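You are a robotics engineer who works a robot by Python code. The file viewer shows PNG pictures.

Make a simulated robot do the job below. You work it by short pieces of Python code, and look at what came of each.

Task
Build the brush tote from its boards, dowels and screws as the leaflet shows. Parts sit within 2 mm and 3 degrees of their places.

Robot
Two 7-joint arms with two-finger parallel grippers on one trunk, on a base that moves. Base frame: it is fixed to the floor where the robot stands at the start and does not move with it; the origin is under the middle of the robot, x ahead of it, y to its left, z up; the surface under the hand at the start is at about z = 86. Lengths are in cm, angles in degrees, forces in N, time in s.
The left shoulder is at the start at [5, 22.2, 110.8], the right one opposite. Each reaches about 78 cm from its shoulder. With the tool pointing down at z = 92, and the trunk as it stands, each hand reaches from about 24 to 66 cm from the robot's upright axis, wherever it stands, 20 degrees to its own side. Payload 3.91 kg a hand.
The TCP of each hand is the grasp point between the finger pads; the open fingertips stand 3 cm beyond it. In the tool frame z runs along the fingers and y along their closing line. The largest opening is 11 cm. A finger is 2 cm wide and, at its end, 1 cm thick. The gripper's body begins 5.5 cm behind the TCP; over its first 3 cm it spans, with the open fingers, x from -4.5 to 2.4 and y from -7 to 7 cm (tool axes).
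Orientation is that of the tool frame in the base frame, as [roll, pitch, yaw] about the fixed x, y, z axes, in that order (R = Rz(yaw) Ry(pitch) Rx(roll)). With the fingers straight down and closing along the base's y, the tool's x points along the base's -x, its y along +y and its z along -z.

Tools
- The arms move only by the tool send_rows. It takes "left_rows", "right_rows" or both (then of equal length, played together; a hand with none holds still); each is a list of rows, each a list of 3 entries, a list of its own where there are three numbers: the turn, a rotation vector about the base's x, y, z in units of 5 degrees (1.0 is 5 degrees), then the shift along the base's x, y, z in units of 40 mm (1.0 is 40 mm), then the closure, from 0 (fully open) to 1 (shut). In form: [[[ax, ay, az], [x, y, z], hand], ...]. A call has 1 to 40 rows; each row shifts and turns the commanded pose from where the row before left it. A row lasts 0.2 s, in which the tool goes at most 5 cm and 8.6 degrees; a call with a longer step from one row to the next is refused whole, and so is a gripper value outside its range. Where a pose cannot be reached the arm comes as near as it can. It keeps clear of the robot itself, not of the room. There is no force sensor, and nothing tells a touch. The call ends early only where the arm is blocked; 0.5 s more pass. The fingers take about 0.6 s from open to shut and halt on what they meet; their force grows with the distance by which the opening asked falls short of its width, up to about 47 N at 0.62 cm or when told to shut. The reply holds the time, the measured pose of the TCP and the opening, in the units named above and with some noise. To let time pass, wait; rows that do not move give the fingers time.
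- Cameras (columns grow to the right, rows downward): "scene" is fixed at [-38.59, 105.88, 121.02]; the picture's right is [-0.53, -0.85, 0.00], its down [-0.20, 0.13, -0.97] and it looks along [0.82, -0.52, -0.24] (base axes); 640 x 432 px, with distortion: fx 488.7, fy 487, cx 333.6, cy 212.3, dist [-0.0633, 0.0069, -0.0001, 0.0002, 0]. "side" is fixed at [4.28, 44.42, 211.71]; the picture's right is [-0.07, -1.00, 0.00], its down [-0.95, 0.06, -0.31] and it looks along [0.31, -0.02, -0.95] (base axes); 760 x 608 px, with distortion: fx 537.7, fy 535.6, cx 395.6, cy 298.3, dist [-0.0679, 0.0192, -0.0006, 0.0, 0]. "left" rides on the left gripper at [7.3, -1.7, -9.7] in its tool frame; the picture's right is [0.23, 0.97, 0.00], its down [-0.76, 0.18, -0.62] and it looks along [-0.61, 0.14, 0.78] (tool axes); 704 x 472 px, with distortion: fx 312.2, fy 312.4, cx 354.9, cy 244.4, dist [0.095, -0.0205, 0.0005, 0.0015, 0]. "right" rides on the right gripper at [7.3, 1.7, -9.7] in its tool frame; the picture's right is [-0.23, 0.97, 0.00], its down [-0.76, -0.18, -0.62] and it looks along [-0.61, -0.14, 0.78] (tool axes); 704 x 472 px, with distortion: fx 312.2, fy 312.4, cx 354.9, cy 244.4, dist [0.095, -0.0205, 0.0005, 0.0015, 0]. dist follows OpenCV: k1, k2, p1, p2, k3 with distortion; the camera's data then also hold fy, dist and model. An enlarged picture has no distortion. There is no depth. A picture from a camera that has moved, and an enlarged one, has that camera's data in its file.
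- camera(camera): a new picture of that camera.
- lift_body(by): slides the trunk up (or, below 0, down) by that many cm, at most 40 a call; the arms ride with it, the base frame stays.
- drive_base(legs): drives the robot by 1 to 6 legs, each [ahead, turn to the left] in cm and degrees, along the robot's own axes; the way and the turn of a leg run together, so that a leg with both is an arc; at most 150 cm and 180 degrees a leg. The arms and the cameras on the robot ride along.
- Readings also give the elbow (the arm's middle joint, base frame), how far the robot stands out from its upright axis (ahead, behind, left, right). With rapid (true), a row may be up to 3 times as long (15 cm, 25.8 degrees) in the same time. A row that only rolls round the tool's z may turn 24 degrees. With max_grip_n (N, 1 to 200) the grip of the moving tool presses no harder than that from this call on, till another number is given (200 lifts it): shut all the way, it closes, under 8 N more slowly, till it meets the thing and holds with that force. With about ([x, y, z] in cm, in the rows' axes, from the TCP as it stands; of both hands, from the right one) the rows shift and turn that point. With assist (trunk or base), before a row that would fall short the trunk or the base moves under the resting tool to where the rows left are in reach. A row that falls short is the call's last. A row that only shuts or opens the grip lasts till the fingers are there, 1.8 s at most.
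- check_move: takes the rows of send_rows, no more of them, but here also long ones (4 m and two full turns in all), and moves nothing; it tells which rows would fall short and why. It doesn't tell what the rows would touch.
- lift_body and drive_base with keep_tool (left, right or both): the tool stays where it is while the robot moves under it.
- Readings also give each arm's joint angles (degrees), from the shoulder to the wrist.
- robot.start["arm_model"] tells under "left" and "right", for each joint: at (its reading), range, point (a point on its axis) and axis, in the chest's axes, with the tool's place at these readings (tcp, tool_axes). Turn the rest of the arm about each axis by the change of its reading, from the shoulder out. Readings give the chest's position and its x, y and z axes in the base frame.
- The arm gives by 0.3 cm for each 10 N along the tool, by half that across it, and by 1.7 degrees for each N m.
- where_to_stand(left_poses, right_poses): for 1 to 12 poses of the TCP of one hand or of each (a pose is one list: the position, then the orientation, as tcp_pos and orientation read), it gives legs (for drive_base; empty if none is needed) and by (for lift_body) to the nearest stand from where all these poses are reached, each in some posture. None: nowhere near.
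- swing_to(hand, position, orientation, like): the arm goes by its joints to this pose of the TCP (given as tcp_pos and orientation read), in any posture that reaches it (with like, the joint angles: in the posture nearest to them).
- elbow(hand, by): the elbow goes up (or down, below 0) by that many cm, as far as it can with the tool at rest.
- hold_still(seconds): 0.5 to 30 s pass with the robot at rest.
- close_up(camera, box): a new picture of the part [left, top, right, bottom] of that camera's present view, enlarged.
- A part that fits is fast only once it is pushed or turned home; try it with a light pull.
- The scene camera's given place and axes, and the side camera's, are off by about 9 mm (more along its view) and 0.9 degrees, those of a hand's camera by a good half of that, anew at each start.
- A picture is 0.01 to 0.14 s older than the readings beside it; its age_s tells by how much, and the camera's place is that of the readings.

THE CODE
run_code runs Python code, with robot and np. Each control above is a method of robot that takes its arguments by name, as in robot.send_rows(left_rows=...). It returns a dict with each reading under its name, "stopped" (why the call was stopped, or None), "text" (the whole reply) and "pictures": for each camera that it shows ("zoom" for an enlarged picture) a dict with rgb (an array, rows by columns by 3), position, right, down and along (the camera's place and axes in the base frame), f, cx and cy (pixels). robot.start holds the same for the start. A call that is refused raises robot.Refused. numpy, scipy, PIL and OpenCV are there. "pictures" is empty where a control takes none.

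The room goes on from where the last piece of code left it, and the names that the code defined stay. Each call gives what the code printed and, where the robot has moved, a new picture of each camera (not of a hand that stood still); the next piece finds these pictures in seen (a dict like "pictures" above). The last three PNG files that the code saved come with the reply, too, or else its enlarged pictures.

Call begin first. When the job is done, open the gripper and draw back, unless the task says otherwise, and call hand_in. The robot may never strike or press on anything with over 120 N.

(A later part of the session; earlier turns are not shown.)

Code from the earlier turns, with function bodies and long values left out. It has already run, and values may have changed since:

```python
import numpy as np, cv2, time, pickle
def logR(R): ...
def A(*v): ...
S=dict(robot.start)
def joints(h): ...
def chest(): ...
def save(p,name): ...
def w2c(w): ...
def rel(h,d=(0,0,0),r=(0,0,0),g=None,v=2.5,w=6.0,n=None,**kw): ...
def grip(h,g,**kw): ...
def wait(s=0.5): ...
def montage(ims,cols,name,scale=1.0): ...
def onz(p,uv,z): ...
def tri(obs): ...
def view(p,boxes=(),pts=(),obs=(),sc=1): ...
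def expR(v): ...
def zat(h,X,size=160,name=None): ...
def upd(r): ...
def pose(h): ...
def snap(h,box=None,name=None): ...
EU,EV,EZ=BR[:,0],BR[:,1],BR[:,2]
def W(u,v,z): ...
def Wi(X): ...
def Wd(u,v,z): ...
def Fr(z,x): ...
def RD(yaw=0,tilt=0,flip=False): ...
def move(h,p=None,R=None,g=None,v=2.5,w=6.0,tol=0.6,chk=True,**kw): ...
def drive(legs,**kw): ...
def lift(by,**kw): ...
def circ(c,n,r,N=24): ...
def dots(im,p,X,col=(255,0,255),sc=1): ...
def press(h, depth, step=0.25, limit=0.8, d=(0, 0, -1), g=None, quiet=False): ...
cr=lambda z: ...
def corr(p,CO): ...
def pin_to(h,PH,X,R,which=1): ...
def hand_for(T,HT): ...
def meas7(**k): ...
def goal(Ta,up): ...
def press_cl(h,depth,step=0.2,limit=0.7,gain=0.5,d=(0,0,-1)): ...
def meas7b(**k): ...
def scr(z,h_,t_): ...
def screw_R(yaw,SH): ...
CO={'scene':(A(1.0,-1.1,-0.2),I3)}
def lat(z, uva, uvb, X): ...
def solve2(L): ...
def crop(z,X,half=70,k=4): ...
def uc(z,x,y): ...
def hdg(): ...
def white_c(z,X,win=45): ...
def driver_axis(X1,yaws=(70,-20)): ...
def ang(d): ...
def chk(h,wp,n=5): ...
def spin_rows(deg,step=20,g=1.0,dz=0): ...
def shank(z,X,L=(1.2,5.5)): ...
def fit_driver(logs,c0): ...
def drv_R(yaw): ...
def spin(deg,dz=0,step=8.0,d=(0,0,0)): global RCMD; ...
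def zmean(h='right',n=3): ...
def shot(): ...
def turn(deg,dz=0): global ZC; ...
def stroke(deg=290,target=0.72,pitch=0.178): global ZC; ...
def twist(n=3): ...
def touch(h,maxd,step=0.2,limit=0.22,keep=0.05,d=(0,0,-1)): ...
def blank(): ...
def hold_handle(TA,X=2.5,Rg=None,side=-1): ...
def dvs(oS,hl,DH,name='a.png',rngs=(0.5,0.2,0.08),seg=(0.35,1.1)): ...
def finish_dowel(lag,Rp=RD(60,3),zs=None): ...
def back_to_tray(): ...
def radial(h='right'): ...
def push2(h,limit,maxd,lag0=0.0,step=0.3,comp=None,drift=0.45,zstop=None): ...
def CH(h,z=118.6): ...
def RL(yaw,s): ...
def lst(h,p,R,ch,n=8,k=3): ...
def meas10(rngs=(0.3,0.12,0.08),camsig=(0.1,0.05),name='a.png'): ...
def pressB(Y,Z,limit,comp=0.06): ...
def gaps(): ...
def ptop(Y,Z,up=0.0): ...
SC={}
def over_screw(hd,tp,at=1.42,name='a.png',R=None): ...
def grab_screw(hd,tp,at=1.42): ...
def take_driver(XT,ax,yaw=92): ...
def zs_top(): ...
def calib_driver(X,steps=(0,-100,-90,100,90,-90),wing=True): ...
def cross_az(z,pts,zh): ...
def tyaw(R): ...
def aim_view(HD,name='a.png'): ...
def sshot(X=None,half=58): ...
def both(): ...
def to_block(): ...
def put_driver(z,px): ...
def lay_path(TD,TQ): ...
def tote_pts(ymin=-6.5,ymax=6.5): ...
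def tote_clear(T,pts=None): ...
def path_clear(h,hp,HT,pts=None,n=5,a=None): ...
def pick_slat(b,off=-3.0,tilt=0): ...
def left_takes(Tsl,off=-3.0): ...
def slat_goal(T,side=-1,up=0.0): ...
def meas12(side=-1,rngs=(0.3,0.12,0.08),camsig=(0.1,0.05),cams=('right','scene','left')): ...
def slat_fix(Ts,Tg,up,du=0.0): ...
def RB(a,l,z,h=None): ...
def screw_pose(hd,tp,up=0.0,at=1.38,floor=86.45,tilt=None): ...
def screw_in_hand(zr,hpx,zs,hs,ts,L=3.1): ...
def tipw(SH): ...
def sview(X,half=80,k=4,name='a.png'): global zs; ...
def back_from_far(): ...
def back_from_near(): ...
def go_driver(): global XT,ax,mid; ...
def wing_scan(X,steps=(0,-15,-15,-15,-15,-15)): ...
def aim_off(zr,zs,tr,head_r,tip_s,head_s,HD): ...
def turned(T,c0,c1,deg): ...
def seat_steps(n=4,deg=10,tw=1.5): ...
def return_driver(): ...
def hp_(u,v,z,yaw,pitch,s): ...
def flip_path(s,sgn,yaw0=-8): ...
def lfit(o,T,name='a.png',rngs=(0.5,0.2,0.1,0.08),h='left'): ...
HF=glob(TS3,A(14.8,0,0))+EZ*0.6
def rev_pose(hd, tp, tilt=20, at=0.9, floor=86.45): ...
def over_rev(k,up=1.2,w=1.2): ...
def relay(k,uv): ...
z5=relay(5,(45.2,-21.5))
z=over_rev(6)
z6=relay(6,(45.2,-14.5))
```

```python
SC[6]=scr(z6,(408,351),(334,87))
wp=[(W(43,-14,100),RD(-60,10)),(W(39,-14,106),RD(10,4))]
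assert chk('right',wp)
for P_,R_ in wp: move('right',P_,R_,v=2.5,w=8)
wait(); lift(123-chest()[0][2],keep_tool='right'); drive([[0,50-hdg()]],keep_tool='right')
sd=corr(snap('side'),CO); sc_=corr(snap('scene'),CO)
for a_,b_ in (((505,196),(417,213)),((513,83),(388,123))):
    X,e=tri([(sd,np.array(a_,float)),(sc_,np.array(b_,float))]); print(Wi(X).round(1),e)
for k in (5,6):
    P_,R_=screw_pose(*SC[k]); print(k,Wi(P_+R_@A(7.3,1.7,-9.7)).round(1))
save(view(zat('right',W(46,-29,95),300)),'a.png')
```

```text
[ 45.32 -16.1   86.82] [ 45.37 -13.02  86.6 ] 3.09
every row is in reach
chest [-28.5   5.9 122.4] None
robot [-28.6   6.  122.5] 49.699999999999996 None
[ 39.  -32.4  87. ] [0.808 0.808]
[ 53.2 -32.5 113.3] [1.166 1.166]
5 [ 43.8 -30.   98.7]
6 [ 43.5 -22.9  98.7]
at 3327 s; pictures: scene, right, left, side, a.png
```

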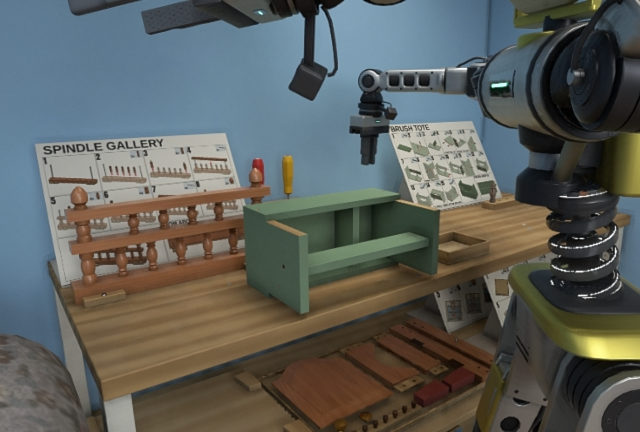

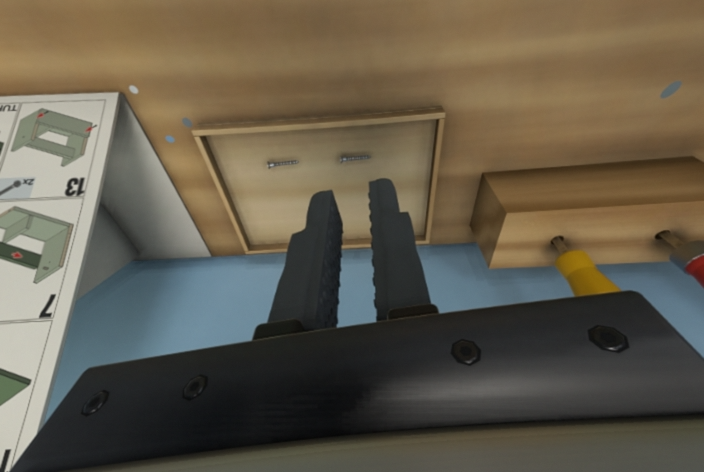

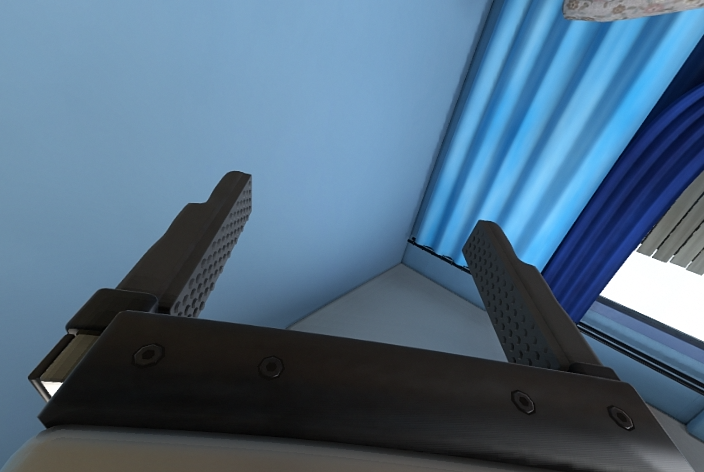

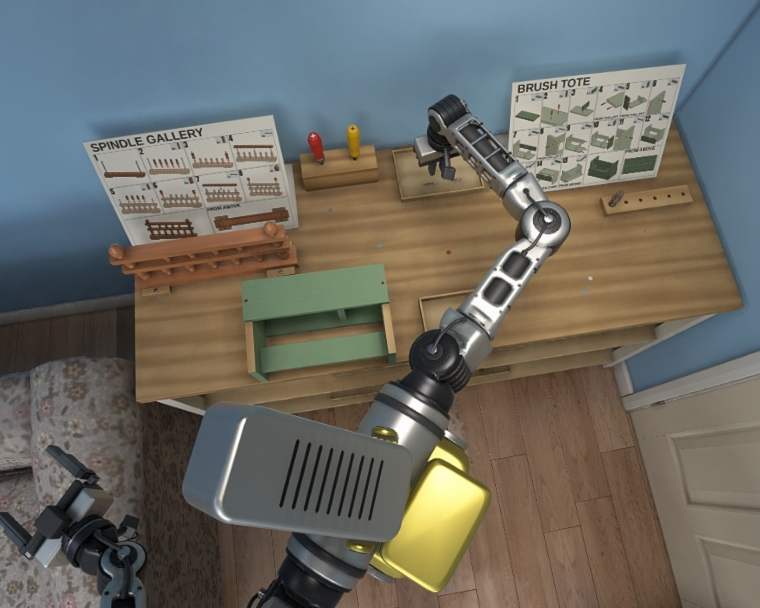

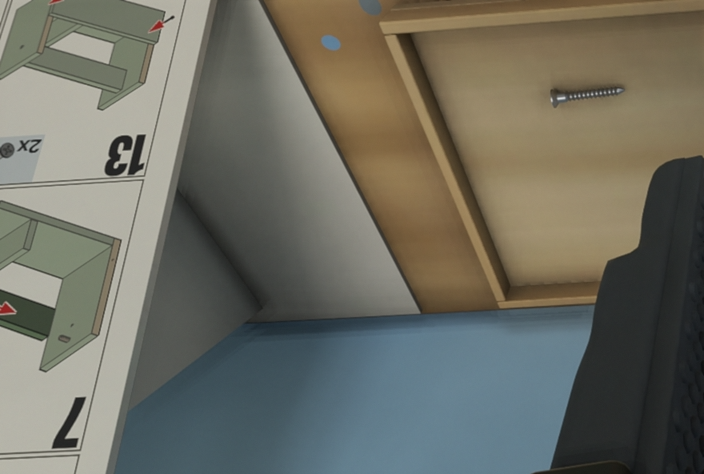

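```python
TILT=4
wp=[(W(43,-14,101),RD(88,4))]
if chk('right',wp):
    move('right',*wp[0],g=w2c(1.5),v=3,w=8)
    z,P,R=over_screw(*SC[6],at=1.35); print(joints('right'),chest()[0])
```

```text
every row is in reach
tip - plan [ 0.07 -0.04  0.95]
[ 53.7  77.8 -74.7  38.1 105.9 -71.4 -83. ] [ -0.05  43.64 122.47]
at 3334 s; pictures: scene, right, side, a.png
```

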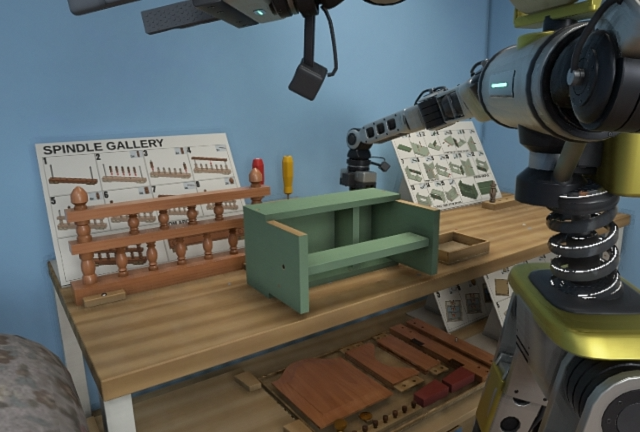

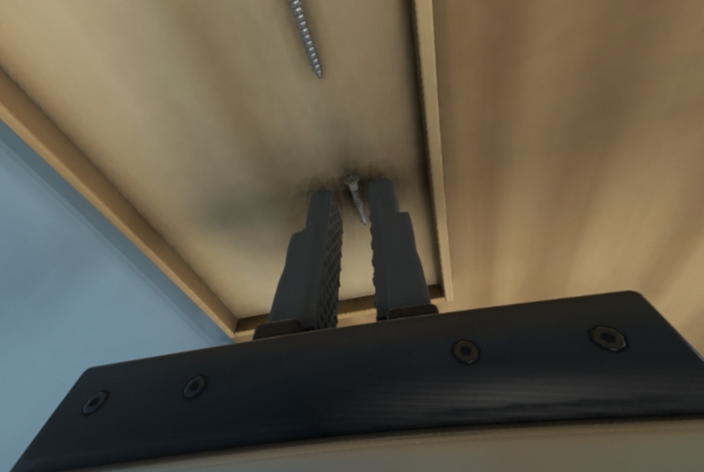

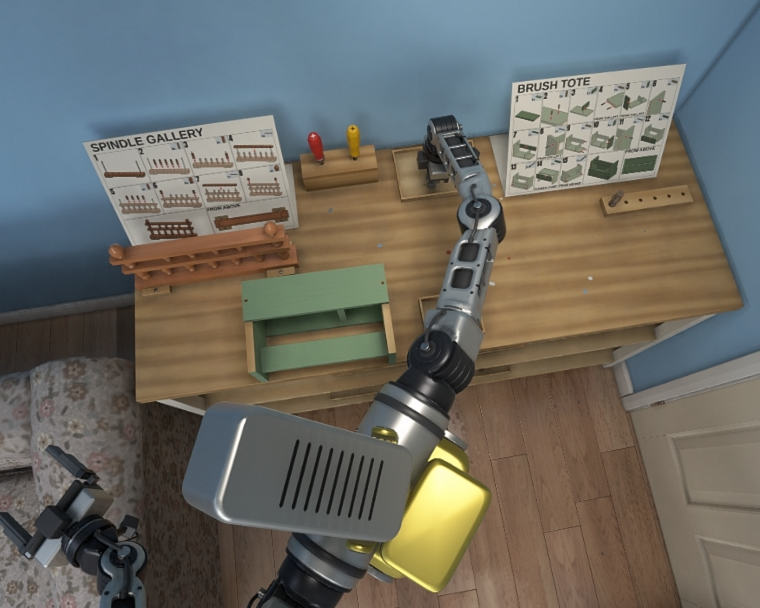

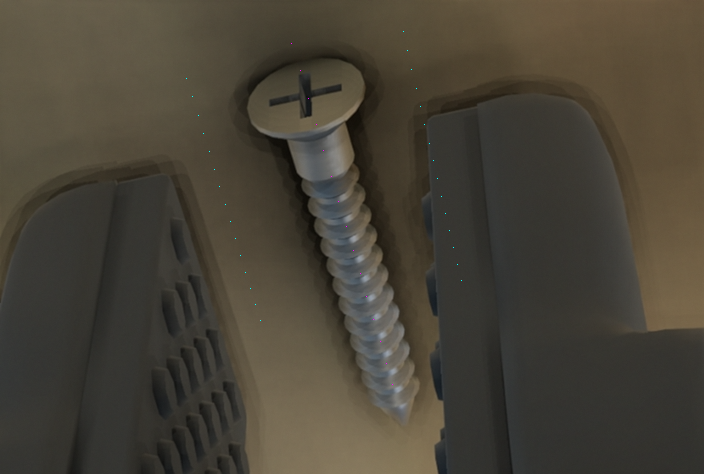

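```python
SC[6]=scr(z,(306,96),(406,425))
zf=grab_screw(*SC[6],at=1.35)
rel('right',(0,0,1.0),v=0.6); rel('right',(0,0,7),v=2); wait(); print(S['right_grip_width'])
wp=[(W(42,-12,104),RD(10,4)),(W(36,-4,112),RD(0,20)),(W(36,0,118),RD(45,70)),(W(32,10,122),Fr((1,1,0),(1,-1,0))),(W(26,22,120),RD(25,83,True))]
if S['right_grip_width']>0.15 and chk('right',wp):
    for P_,R_ in wp: move('right',P_,R_,v=3,w=8)
    wait(); print(S['right_grip_width'],joints('right'))
    P,R=pose('right'); zs=zat('scene',P+R@A(0,0,2.8),100); zr=zat('right',P+R@A(0.3,0,2.75),110); montage([view(zr),crop(zs,P+R@A(0,0,2.8),80,4)],2,'a.png')
```

```text
[ 45.33 -15.7   86.82] [ 45.36 -12.61  86.6 ] 3.1
touch: sent 0.75 lag 0.32
floor 86.71 width 0.28
0.28
every row is in reach
0.28 [ 77.7  68.8 -78.  136.3   4.  -92.4 -93.6]
at 3355 s; pictures: scene, right, side, a.png
```

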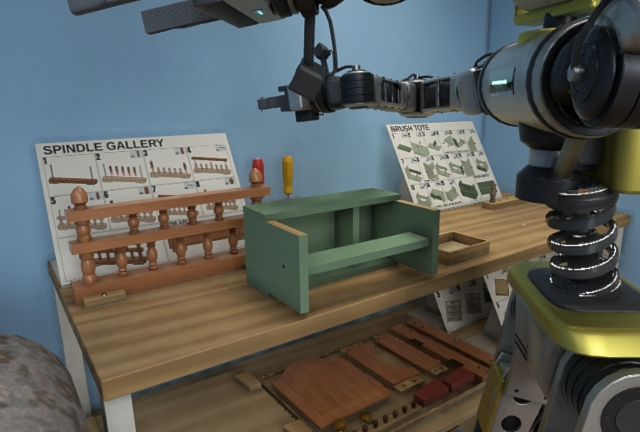

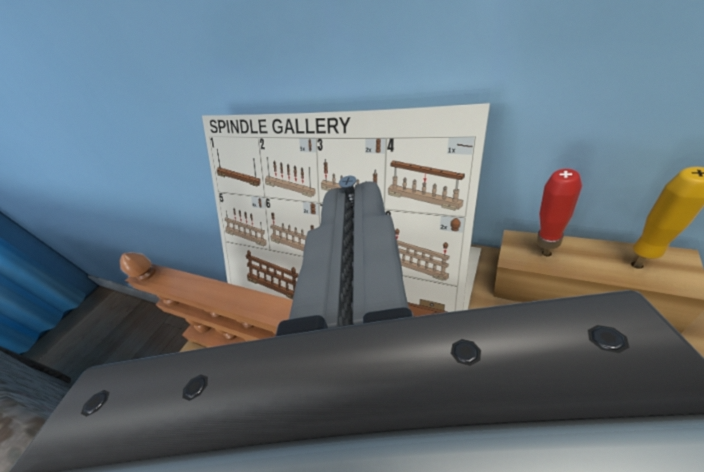

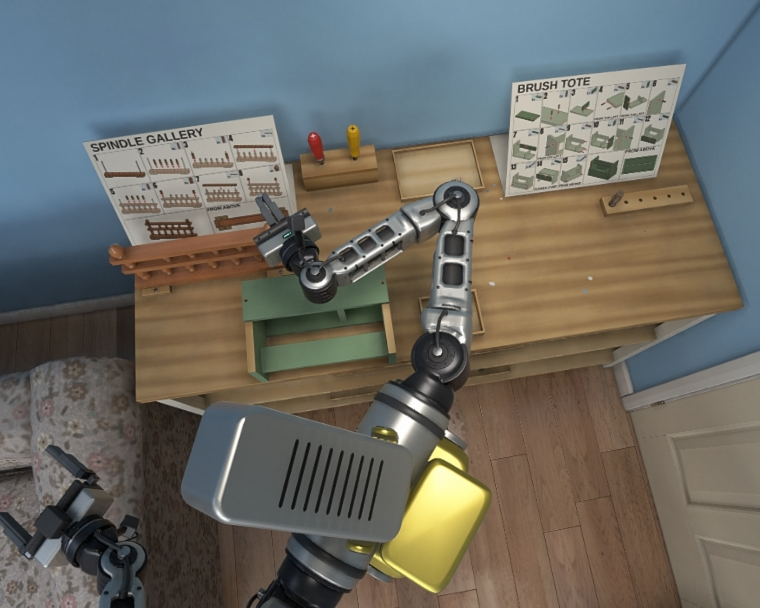

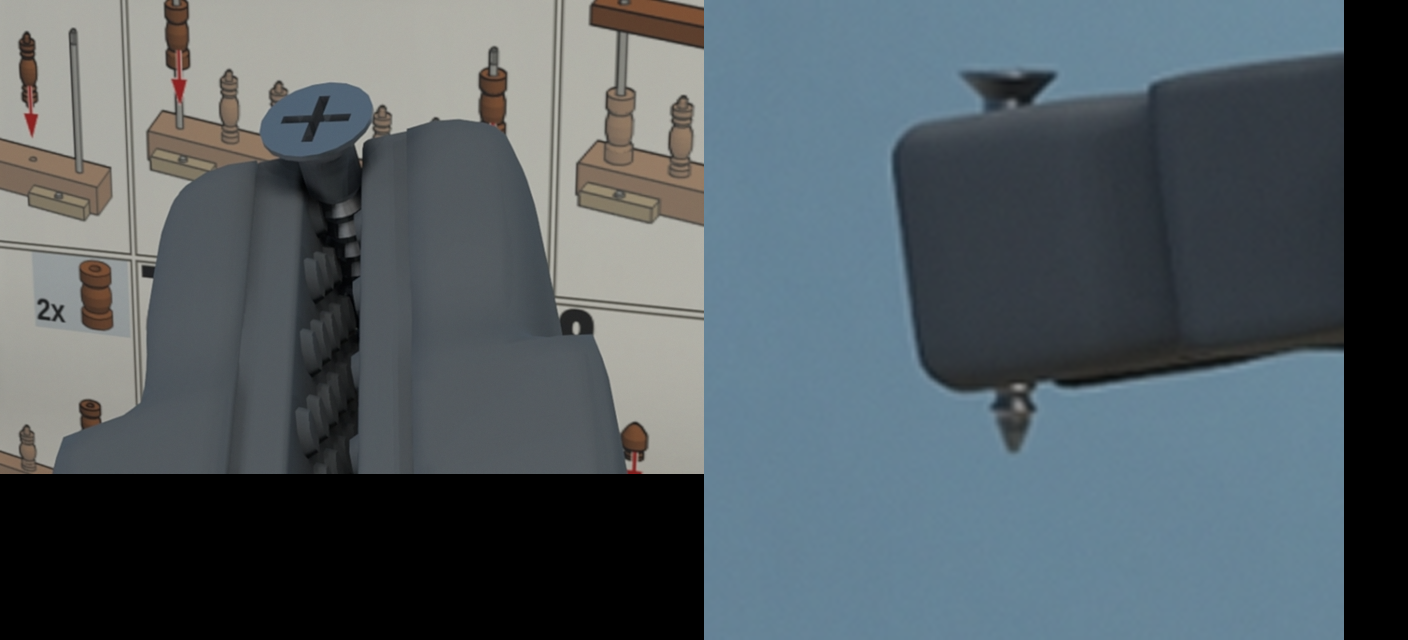

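```python
SH=screw_in_hand(zr,(317,119),zs,(304,72),(310,452)); Rs=screw_R(24,SH)
drive([[0,22-hdg()]],keep_tool='right')
side=-Rs[:,1] if Rs[:,1]@EV<0 else Rs[:,1]
wp=[(pin_to('right',SH,HF+EZ*11,Rs),Rs),(pin_to('right',SH,HF+EZ*3.7+side*2.5,Rs),Rs),(pin_to('right',SH,HF-EZ*0.6,Rs),Rs)]
if chk('right',wp):
    for P_,R_ in wp[:2]: move('right',P_,R_,v=2,w=5); print(joints('right'),Wi(S['right_elbow']).round(0))
    wait(); zr=zat('right',HF,90); im=view(zr); dots(im,zr,circ(HF,EZ,0.43)); save(im,'a.png')
```

```text
head [1.37 0.   2.54] dir [-0.988  0.     0.153] len 3.04
robot [-28.6   6.  122.5] 22.1 None
every row is in reach
[  76.9    2.7  -89.   107.7   -4.4 -103.1  -92.3] [ 11.  -1. 116.]
[ 70.1  -1.5 -96.7  98.6 -11.4 -99.3 -85.6] [  9.   1. 112.]
at 3365 s; pictures: scene, right, left, side, a.png
```

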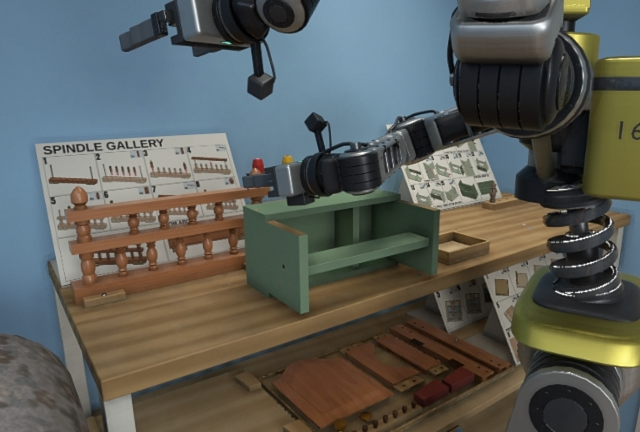

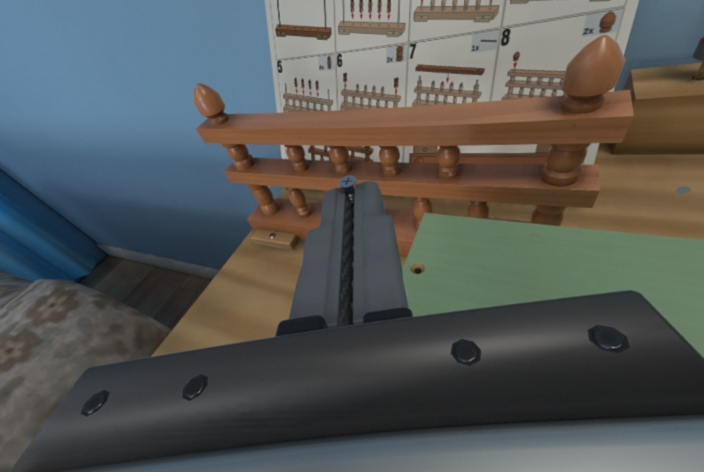

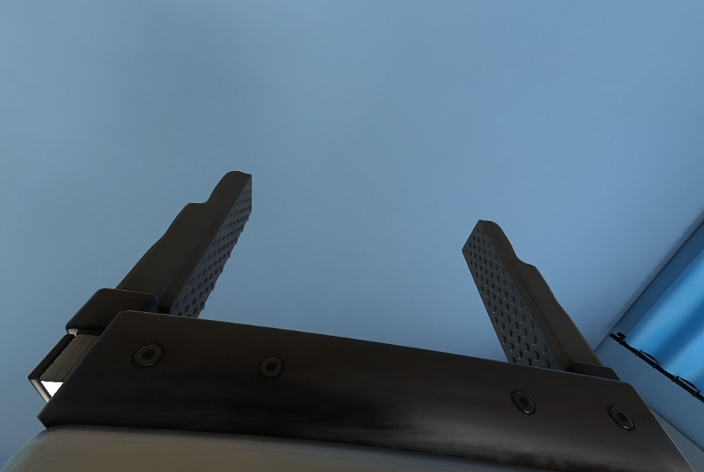

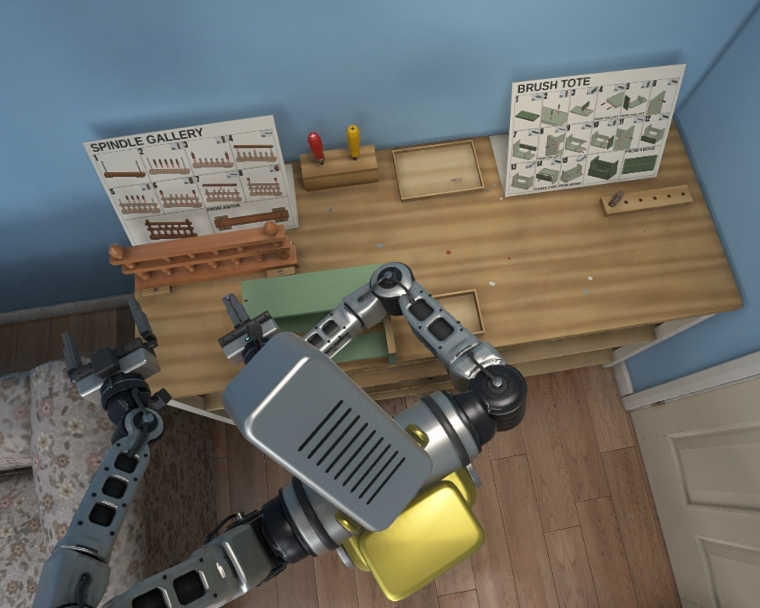

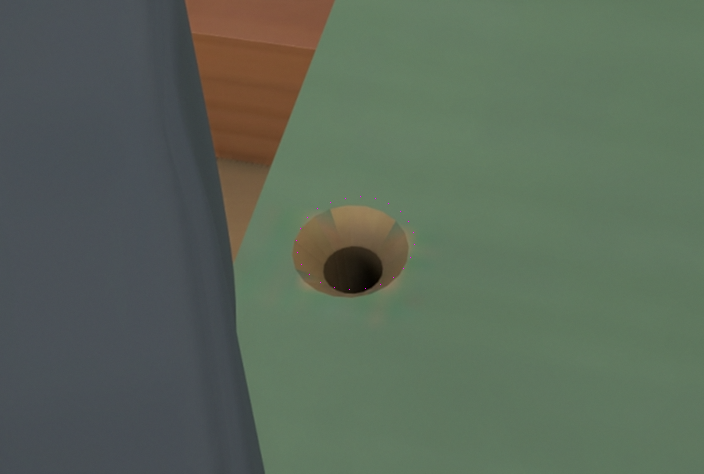

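```python
H=onz(zr,(351,251),HF[2])[0]; print(Wi(H),Wi(HF))
r=robot.elbow(hand='right',by=4.5); upd(r); print(joints('right'),Wi(S['right_elbow']).round(0),Wi(tipw(SH)))
move('right',pin_to('right',SH,H+EZ*3.0,Rs),Rs,v=1); move('right',pin_to('right',SH,H+EZ*0.6,Rs),Rs,v=0.8); wait()
print(Wi(tipw(SH))-Wi(H),joints('right'),Wi(S['right_elbow']).round(0))
zs=zat('scene',H,100); zw=zat('scene',H+Wd(-6,-3,0),160); montage([crop(zs,H+EZ*0.5,80,4),view(zw)],2,'a.png')
```

```text
[ 15.151  31.803 101.33 ] [ 15.235  31.799 101.33 ]
[  80.2   -3.8 -105.4   98.2   -0.2 -100.8  -75. ] [ 10.   2. 117.] [ 14.269  34.053 105.   ]
[-0.099 -0.188  0.406] [  77.6    0.3 -109.3  100.6   -4.3  -99.8  -71.7] [ 11.  -0. 115.]
at 3369 s; pictures: scene, right, side, a.png
```

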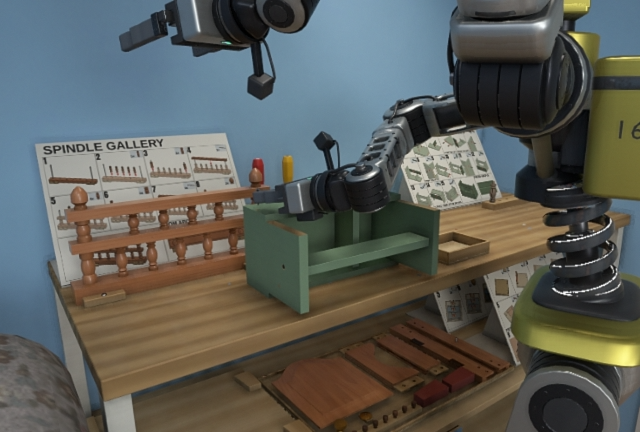

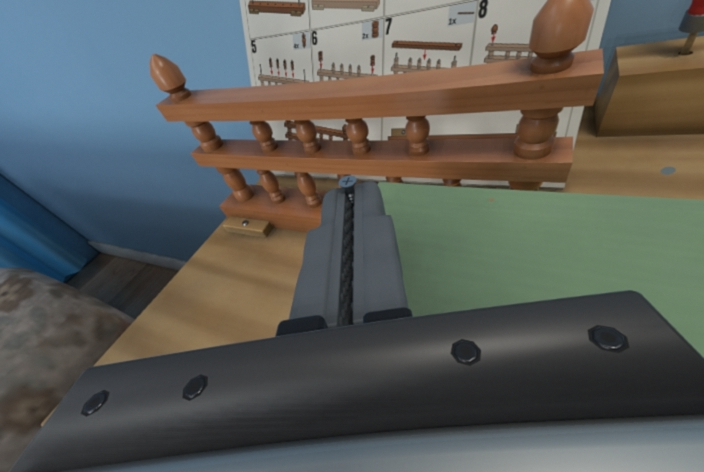

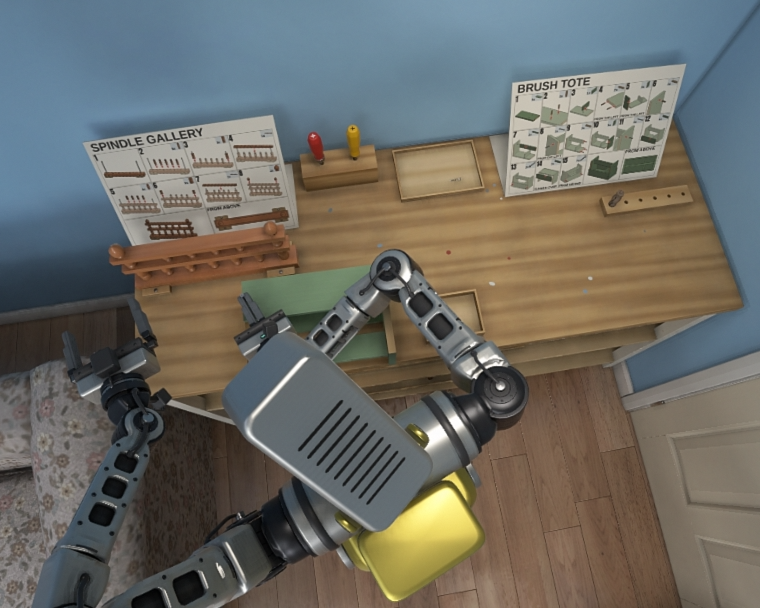

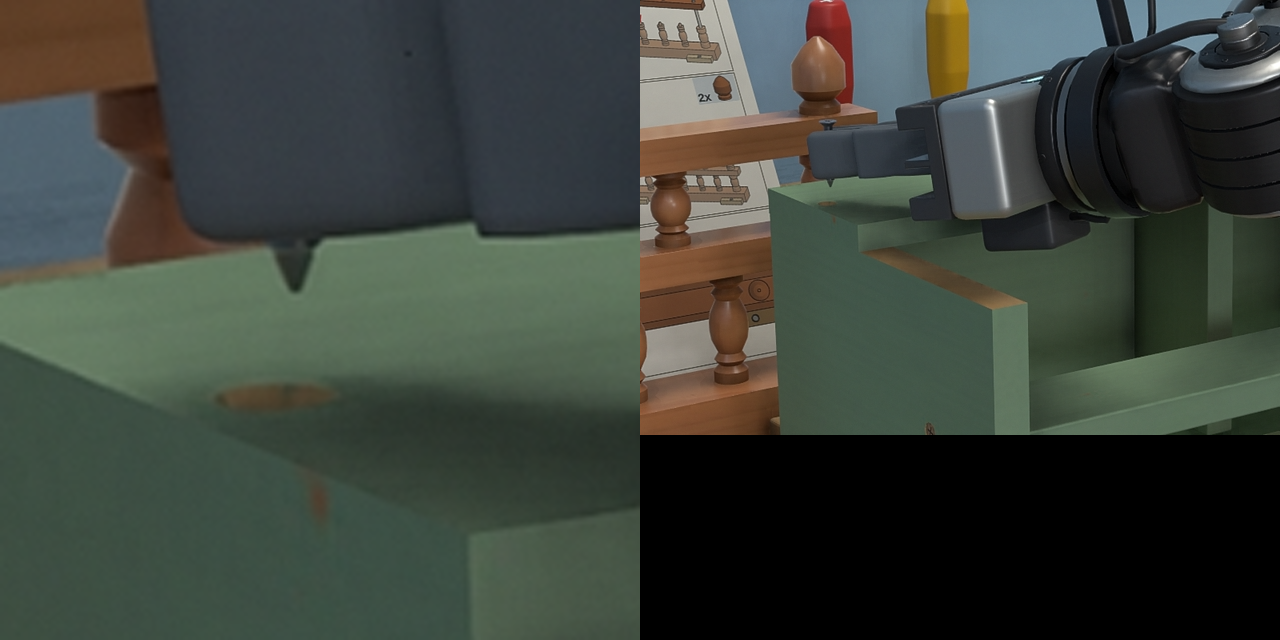

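```python
print(lat(zs,uc(zs,295,292),uc(zs,277,397),H))
rel('right',Wd(0.1,0.13,-0.42),n=3); wait(); print(Wi(tipw(SH))-Wi(H))
zs=zat('scene',H,100); save(crop(zs,H+EZ*0.5,80,4),'a.png')
```

```text
(array([ 0.391,  0.92 , -0.   ]), np.float64(-0.1582971979865678), np.float64(0.761791246333928))
[0.157 0.012 0.116]
at 3370 s; pictures: scene, right, side, a.png
```

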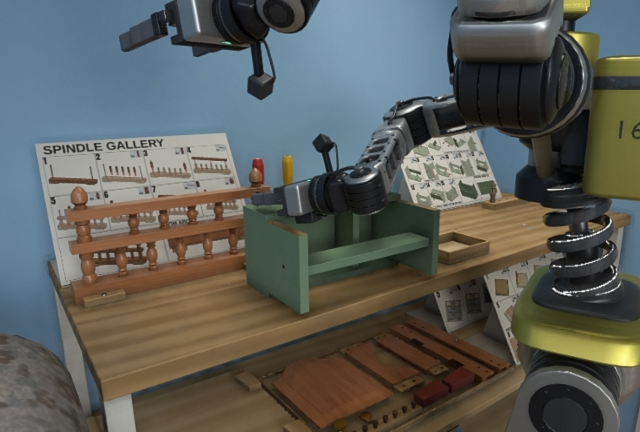

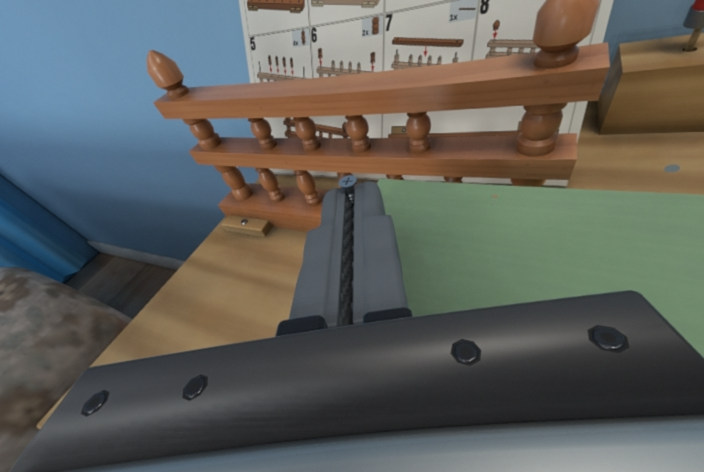

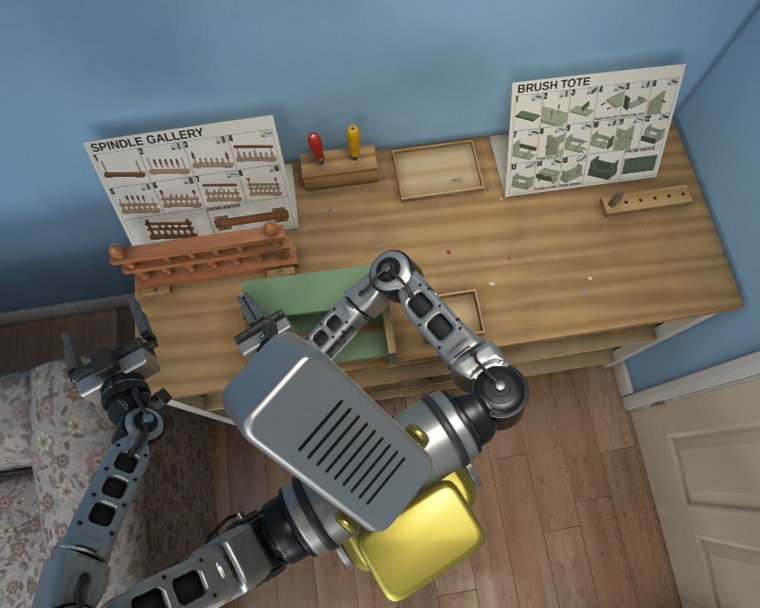

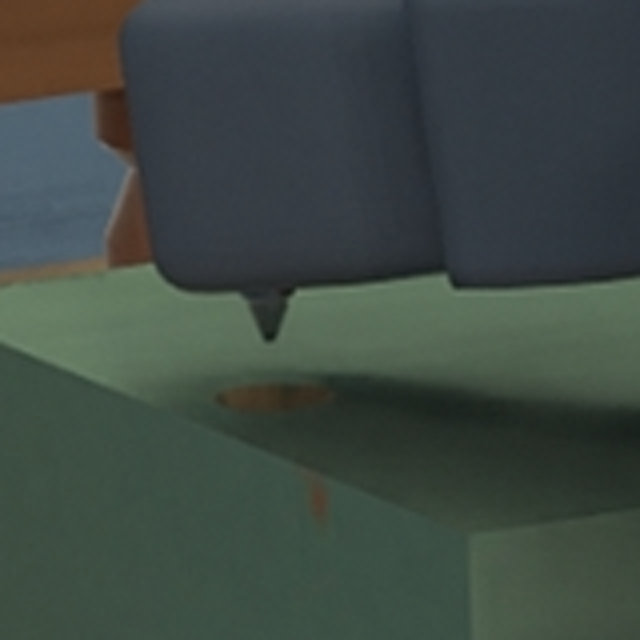

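```python
rel('right',Wd(-0.05,0,-0.2),n=2); press('right',0.68,step=0.17,limit=0.15); wait(); print(Wi(tipw(SH))-Wi(H))
zs=zat('scene',H,100); ims=[crop(zs,H+EZ*0.9,80,4)]
for w_ in (0.6,1.6): grip('right',w2c(w_)); wait()
ims.append(view(zat('right',H+EZ*1.2,110))); montage(ims,2,'a.png')
```

```text
press (sent,lag): [(0.17, -0.14), (0.34, -0.03), (0.51, 0.01), (0.68, -0.07)] side [ 0.01 -0.12  0.  ]
[ 0.101 -0.067 -0.763]
at 3376 s; pictures: scene, right, side, a.png
```

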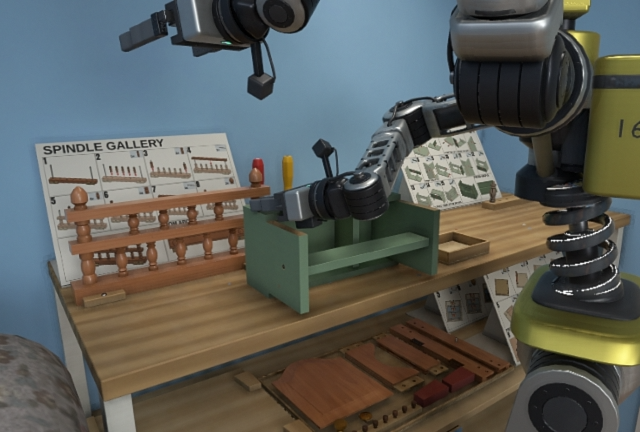

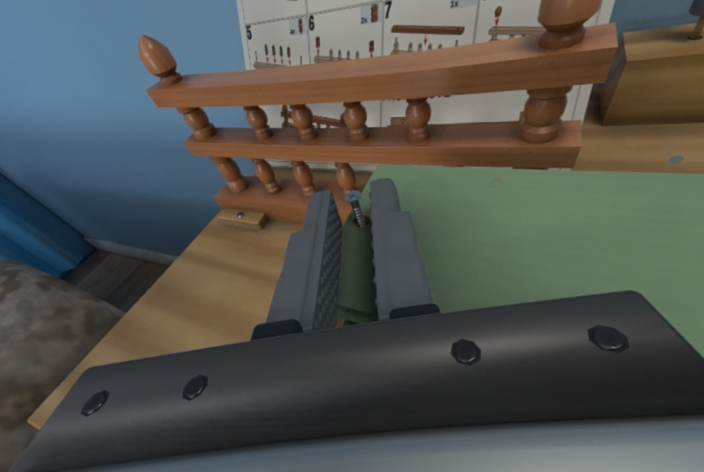

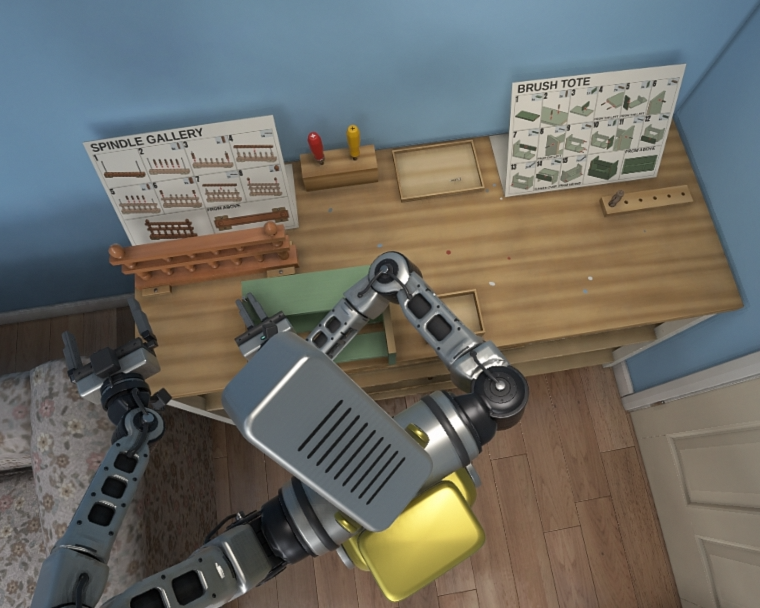

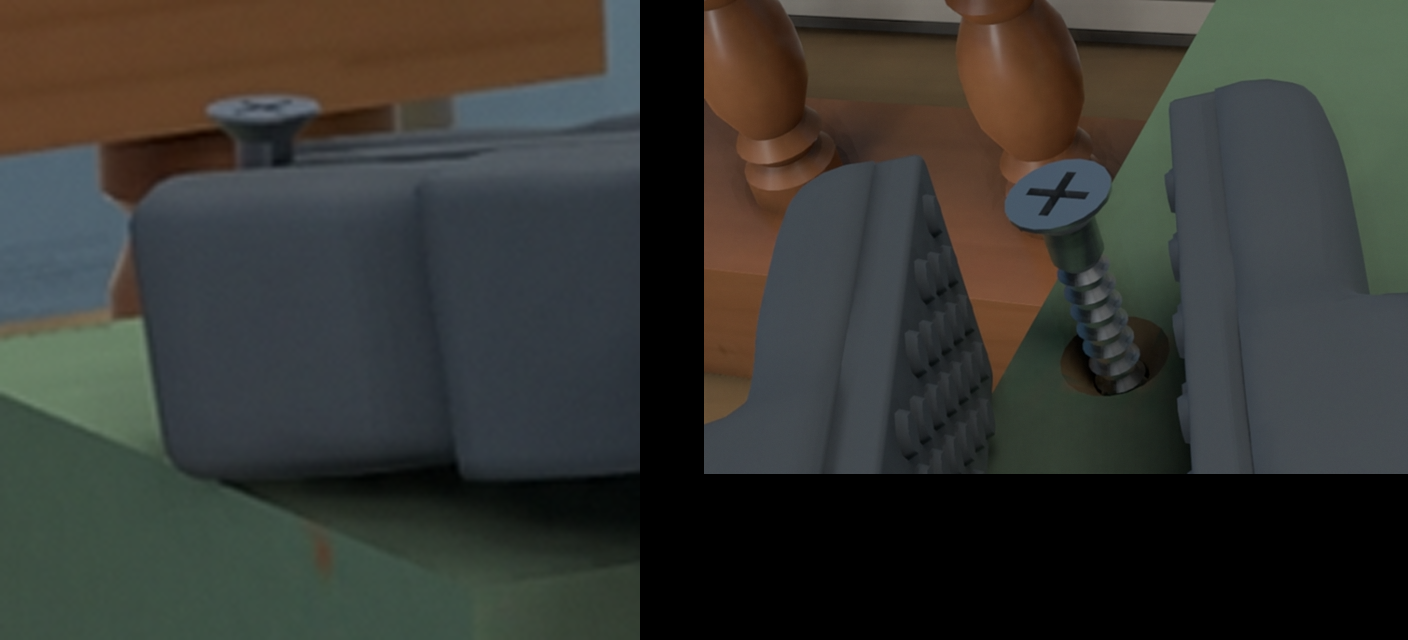

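```python
HFr=H.copy()
rel('right',(0,0,3),v=0.8); move('right',pin_to('right',SH,H+EZ*11,Rs),Rs,v=2); wait()
zs=zat('scene',H,100); save(crop(zs,H+EZ*0.9,80,4),'a.png')
```

```text
at 3379 s; pictures: scene, right, side, a.png
```

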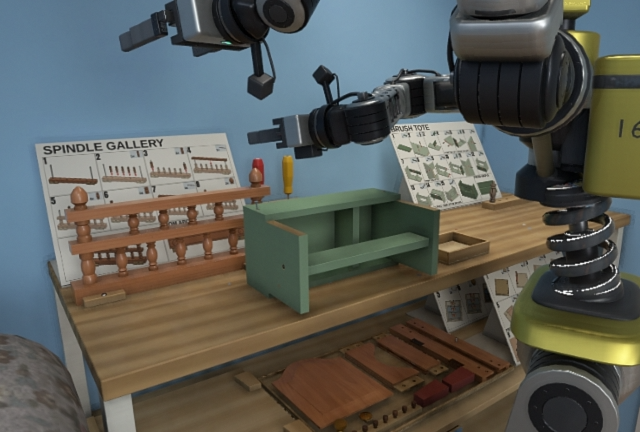

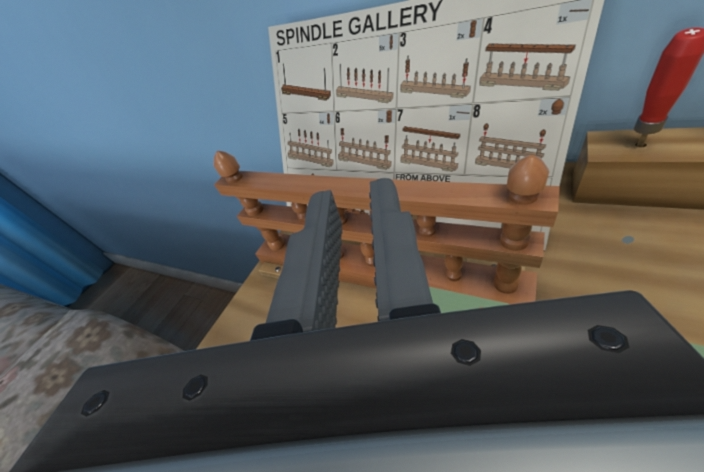

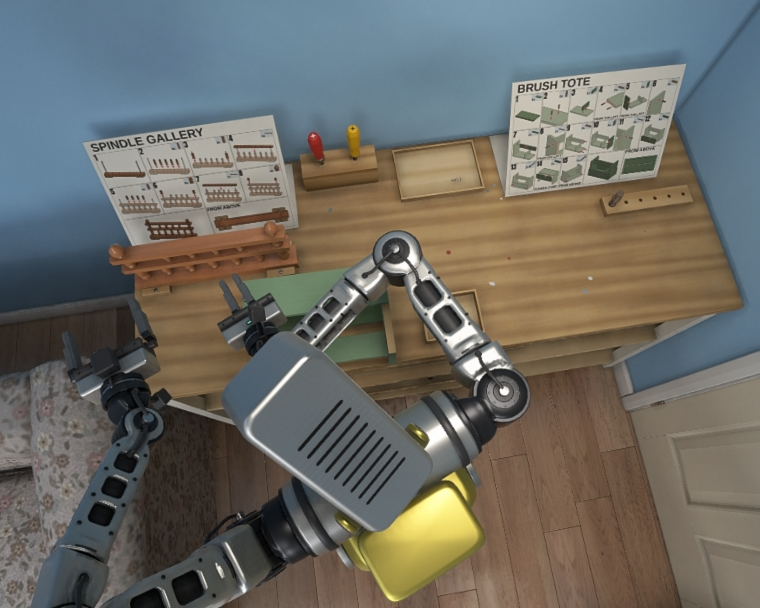

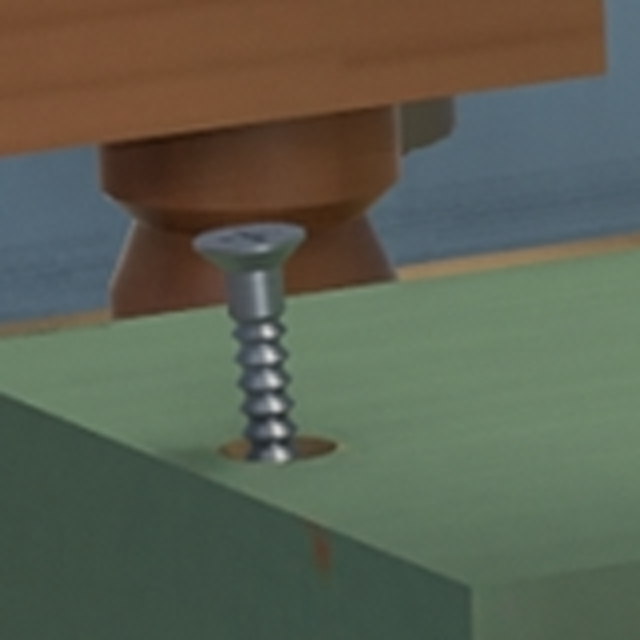

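```python
back_from_far(); print(joints('right'))
wp=[(W(40,-15,106),RD(-20,10)),(W(42,-19,100),RD(-75,18))]
assert chk('right',wp)
for P_,R_ in wp: move('right',P_,R_,v=3,w=8)
z=over_rev(5)
```

```text
robot [-28.7   6.1 122.5] 50.0 None
every row is in reach
[ 80.5 109.1 -69.7  95.2  91.6 -81.4   7.1]
every row is in reach
every row is in reach
[ 57.   78.  -80.7  41.3  82.9 -74.6 105.8]
at 3403 s; pictures: scene, right, left, side, a.png
```

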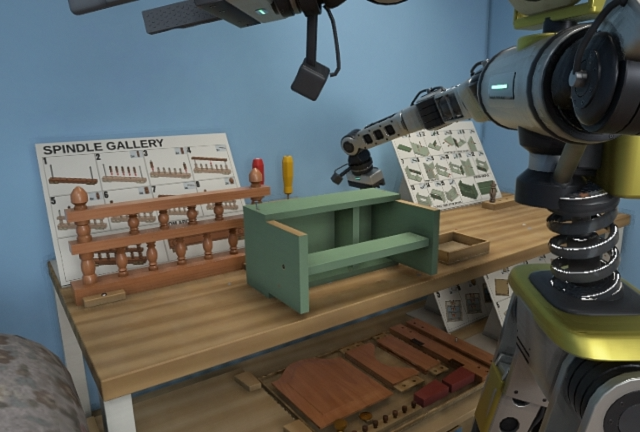

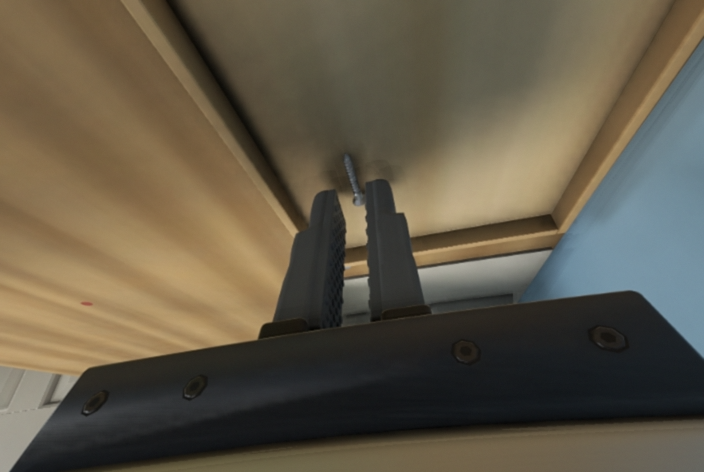

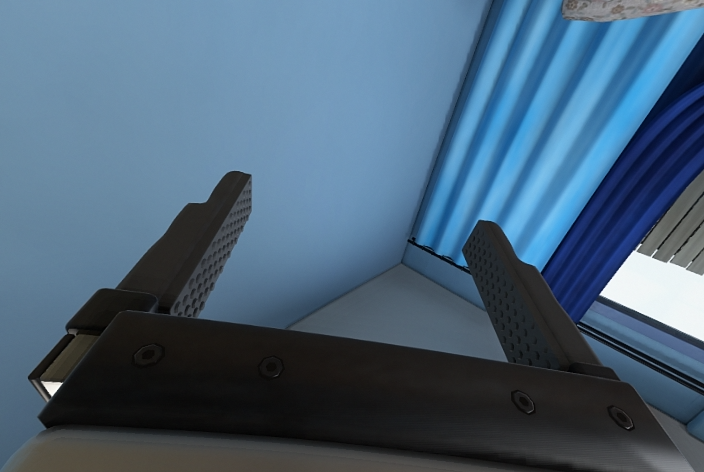

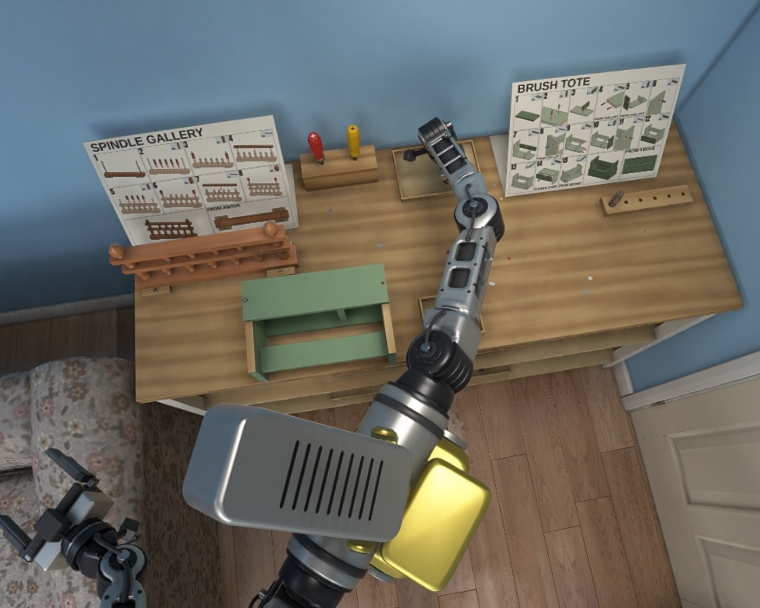

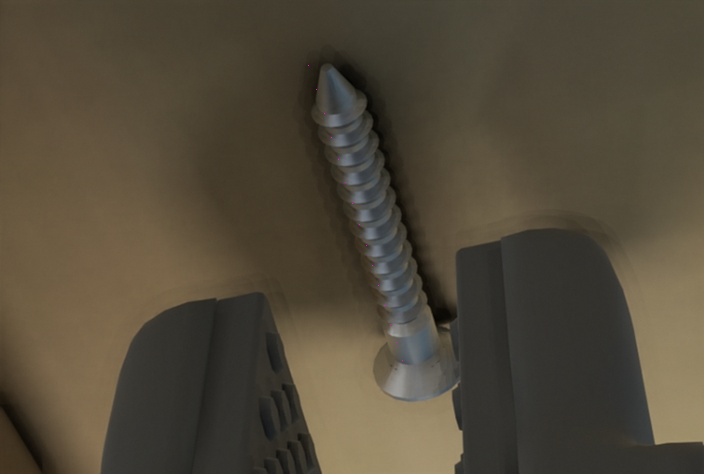

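```python
SC[5]=scr(z,(420,367),(327,65))
z5=relay(5,(45.2,-14.8))
if z5 is not False:
    SC[5]=(SC[5][0]+Wd(0.15,0.3,0),SC[5][1]+Wd(0.15,0.3,0))
    wp=[(W(43,-14,100),RD(-60,10)),(W(41,-14,102),RD(10,4)),(W(43,-14,101),RD(88,4))]
    assert chk('right',wp)
    for P_,R_ in wp: move('right',P_,R_,g=w2c(1.5),v=2.5,w=8)
    z,P,R=over_screw(*SC[5],at=1.35,name='b.png')
```

```text
[ 45.5  -23.29  86.82] [ 45.45 -20.12  86.6 ] 3.18
touch: sent 0.75 lag 0.27
width 0.26 z 0.08680803331095888
0.26
every row is in reach
touch: sent 0.75 lag 0.28
every row is in reach
tip - plan [-0.05  0.05  0.93]
at 3431 s; pictures: scene, right, side, a.png, b.png
```

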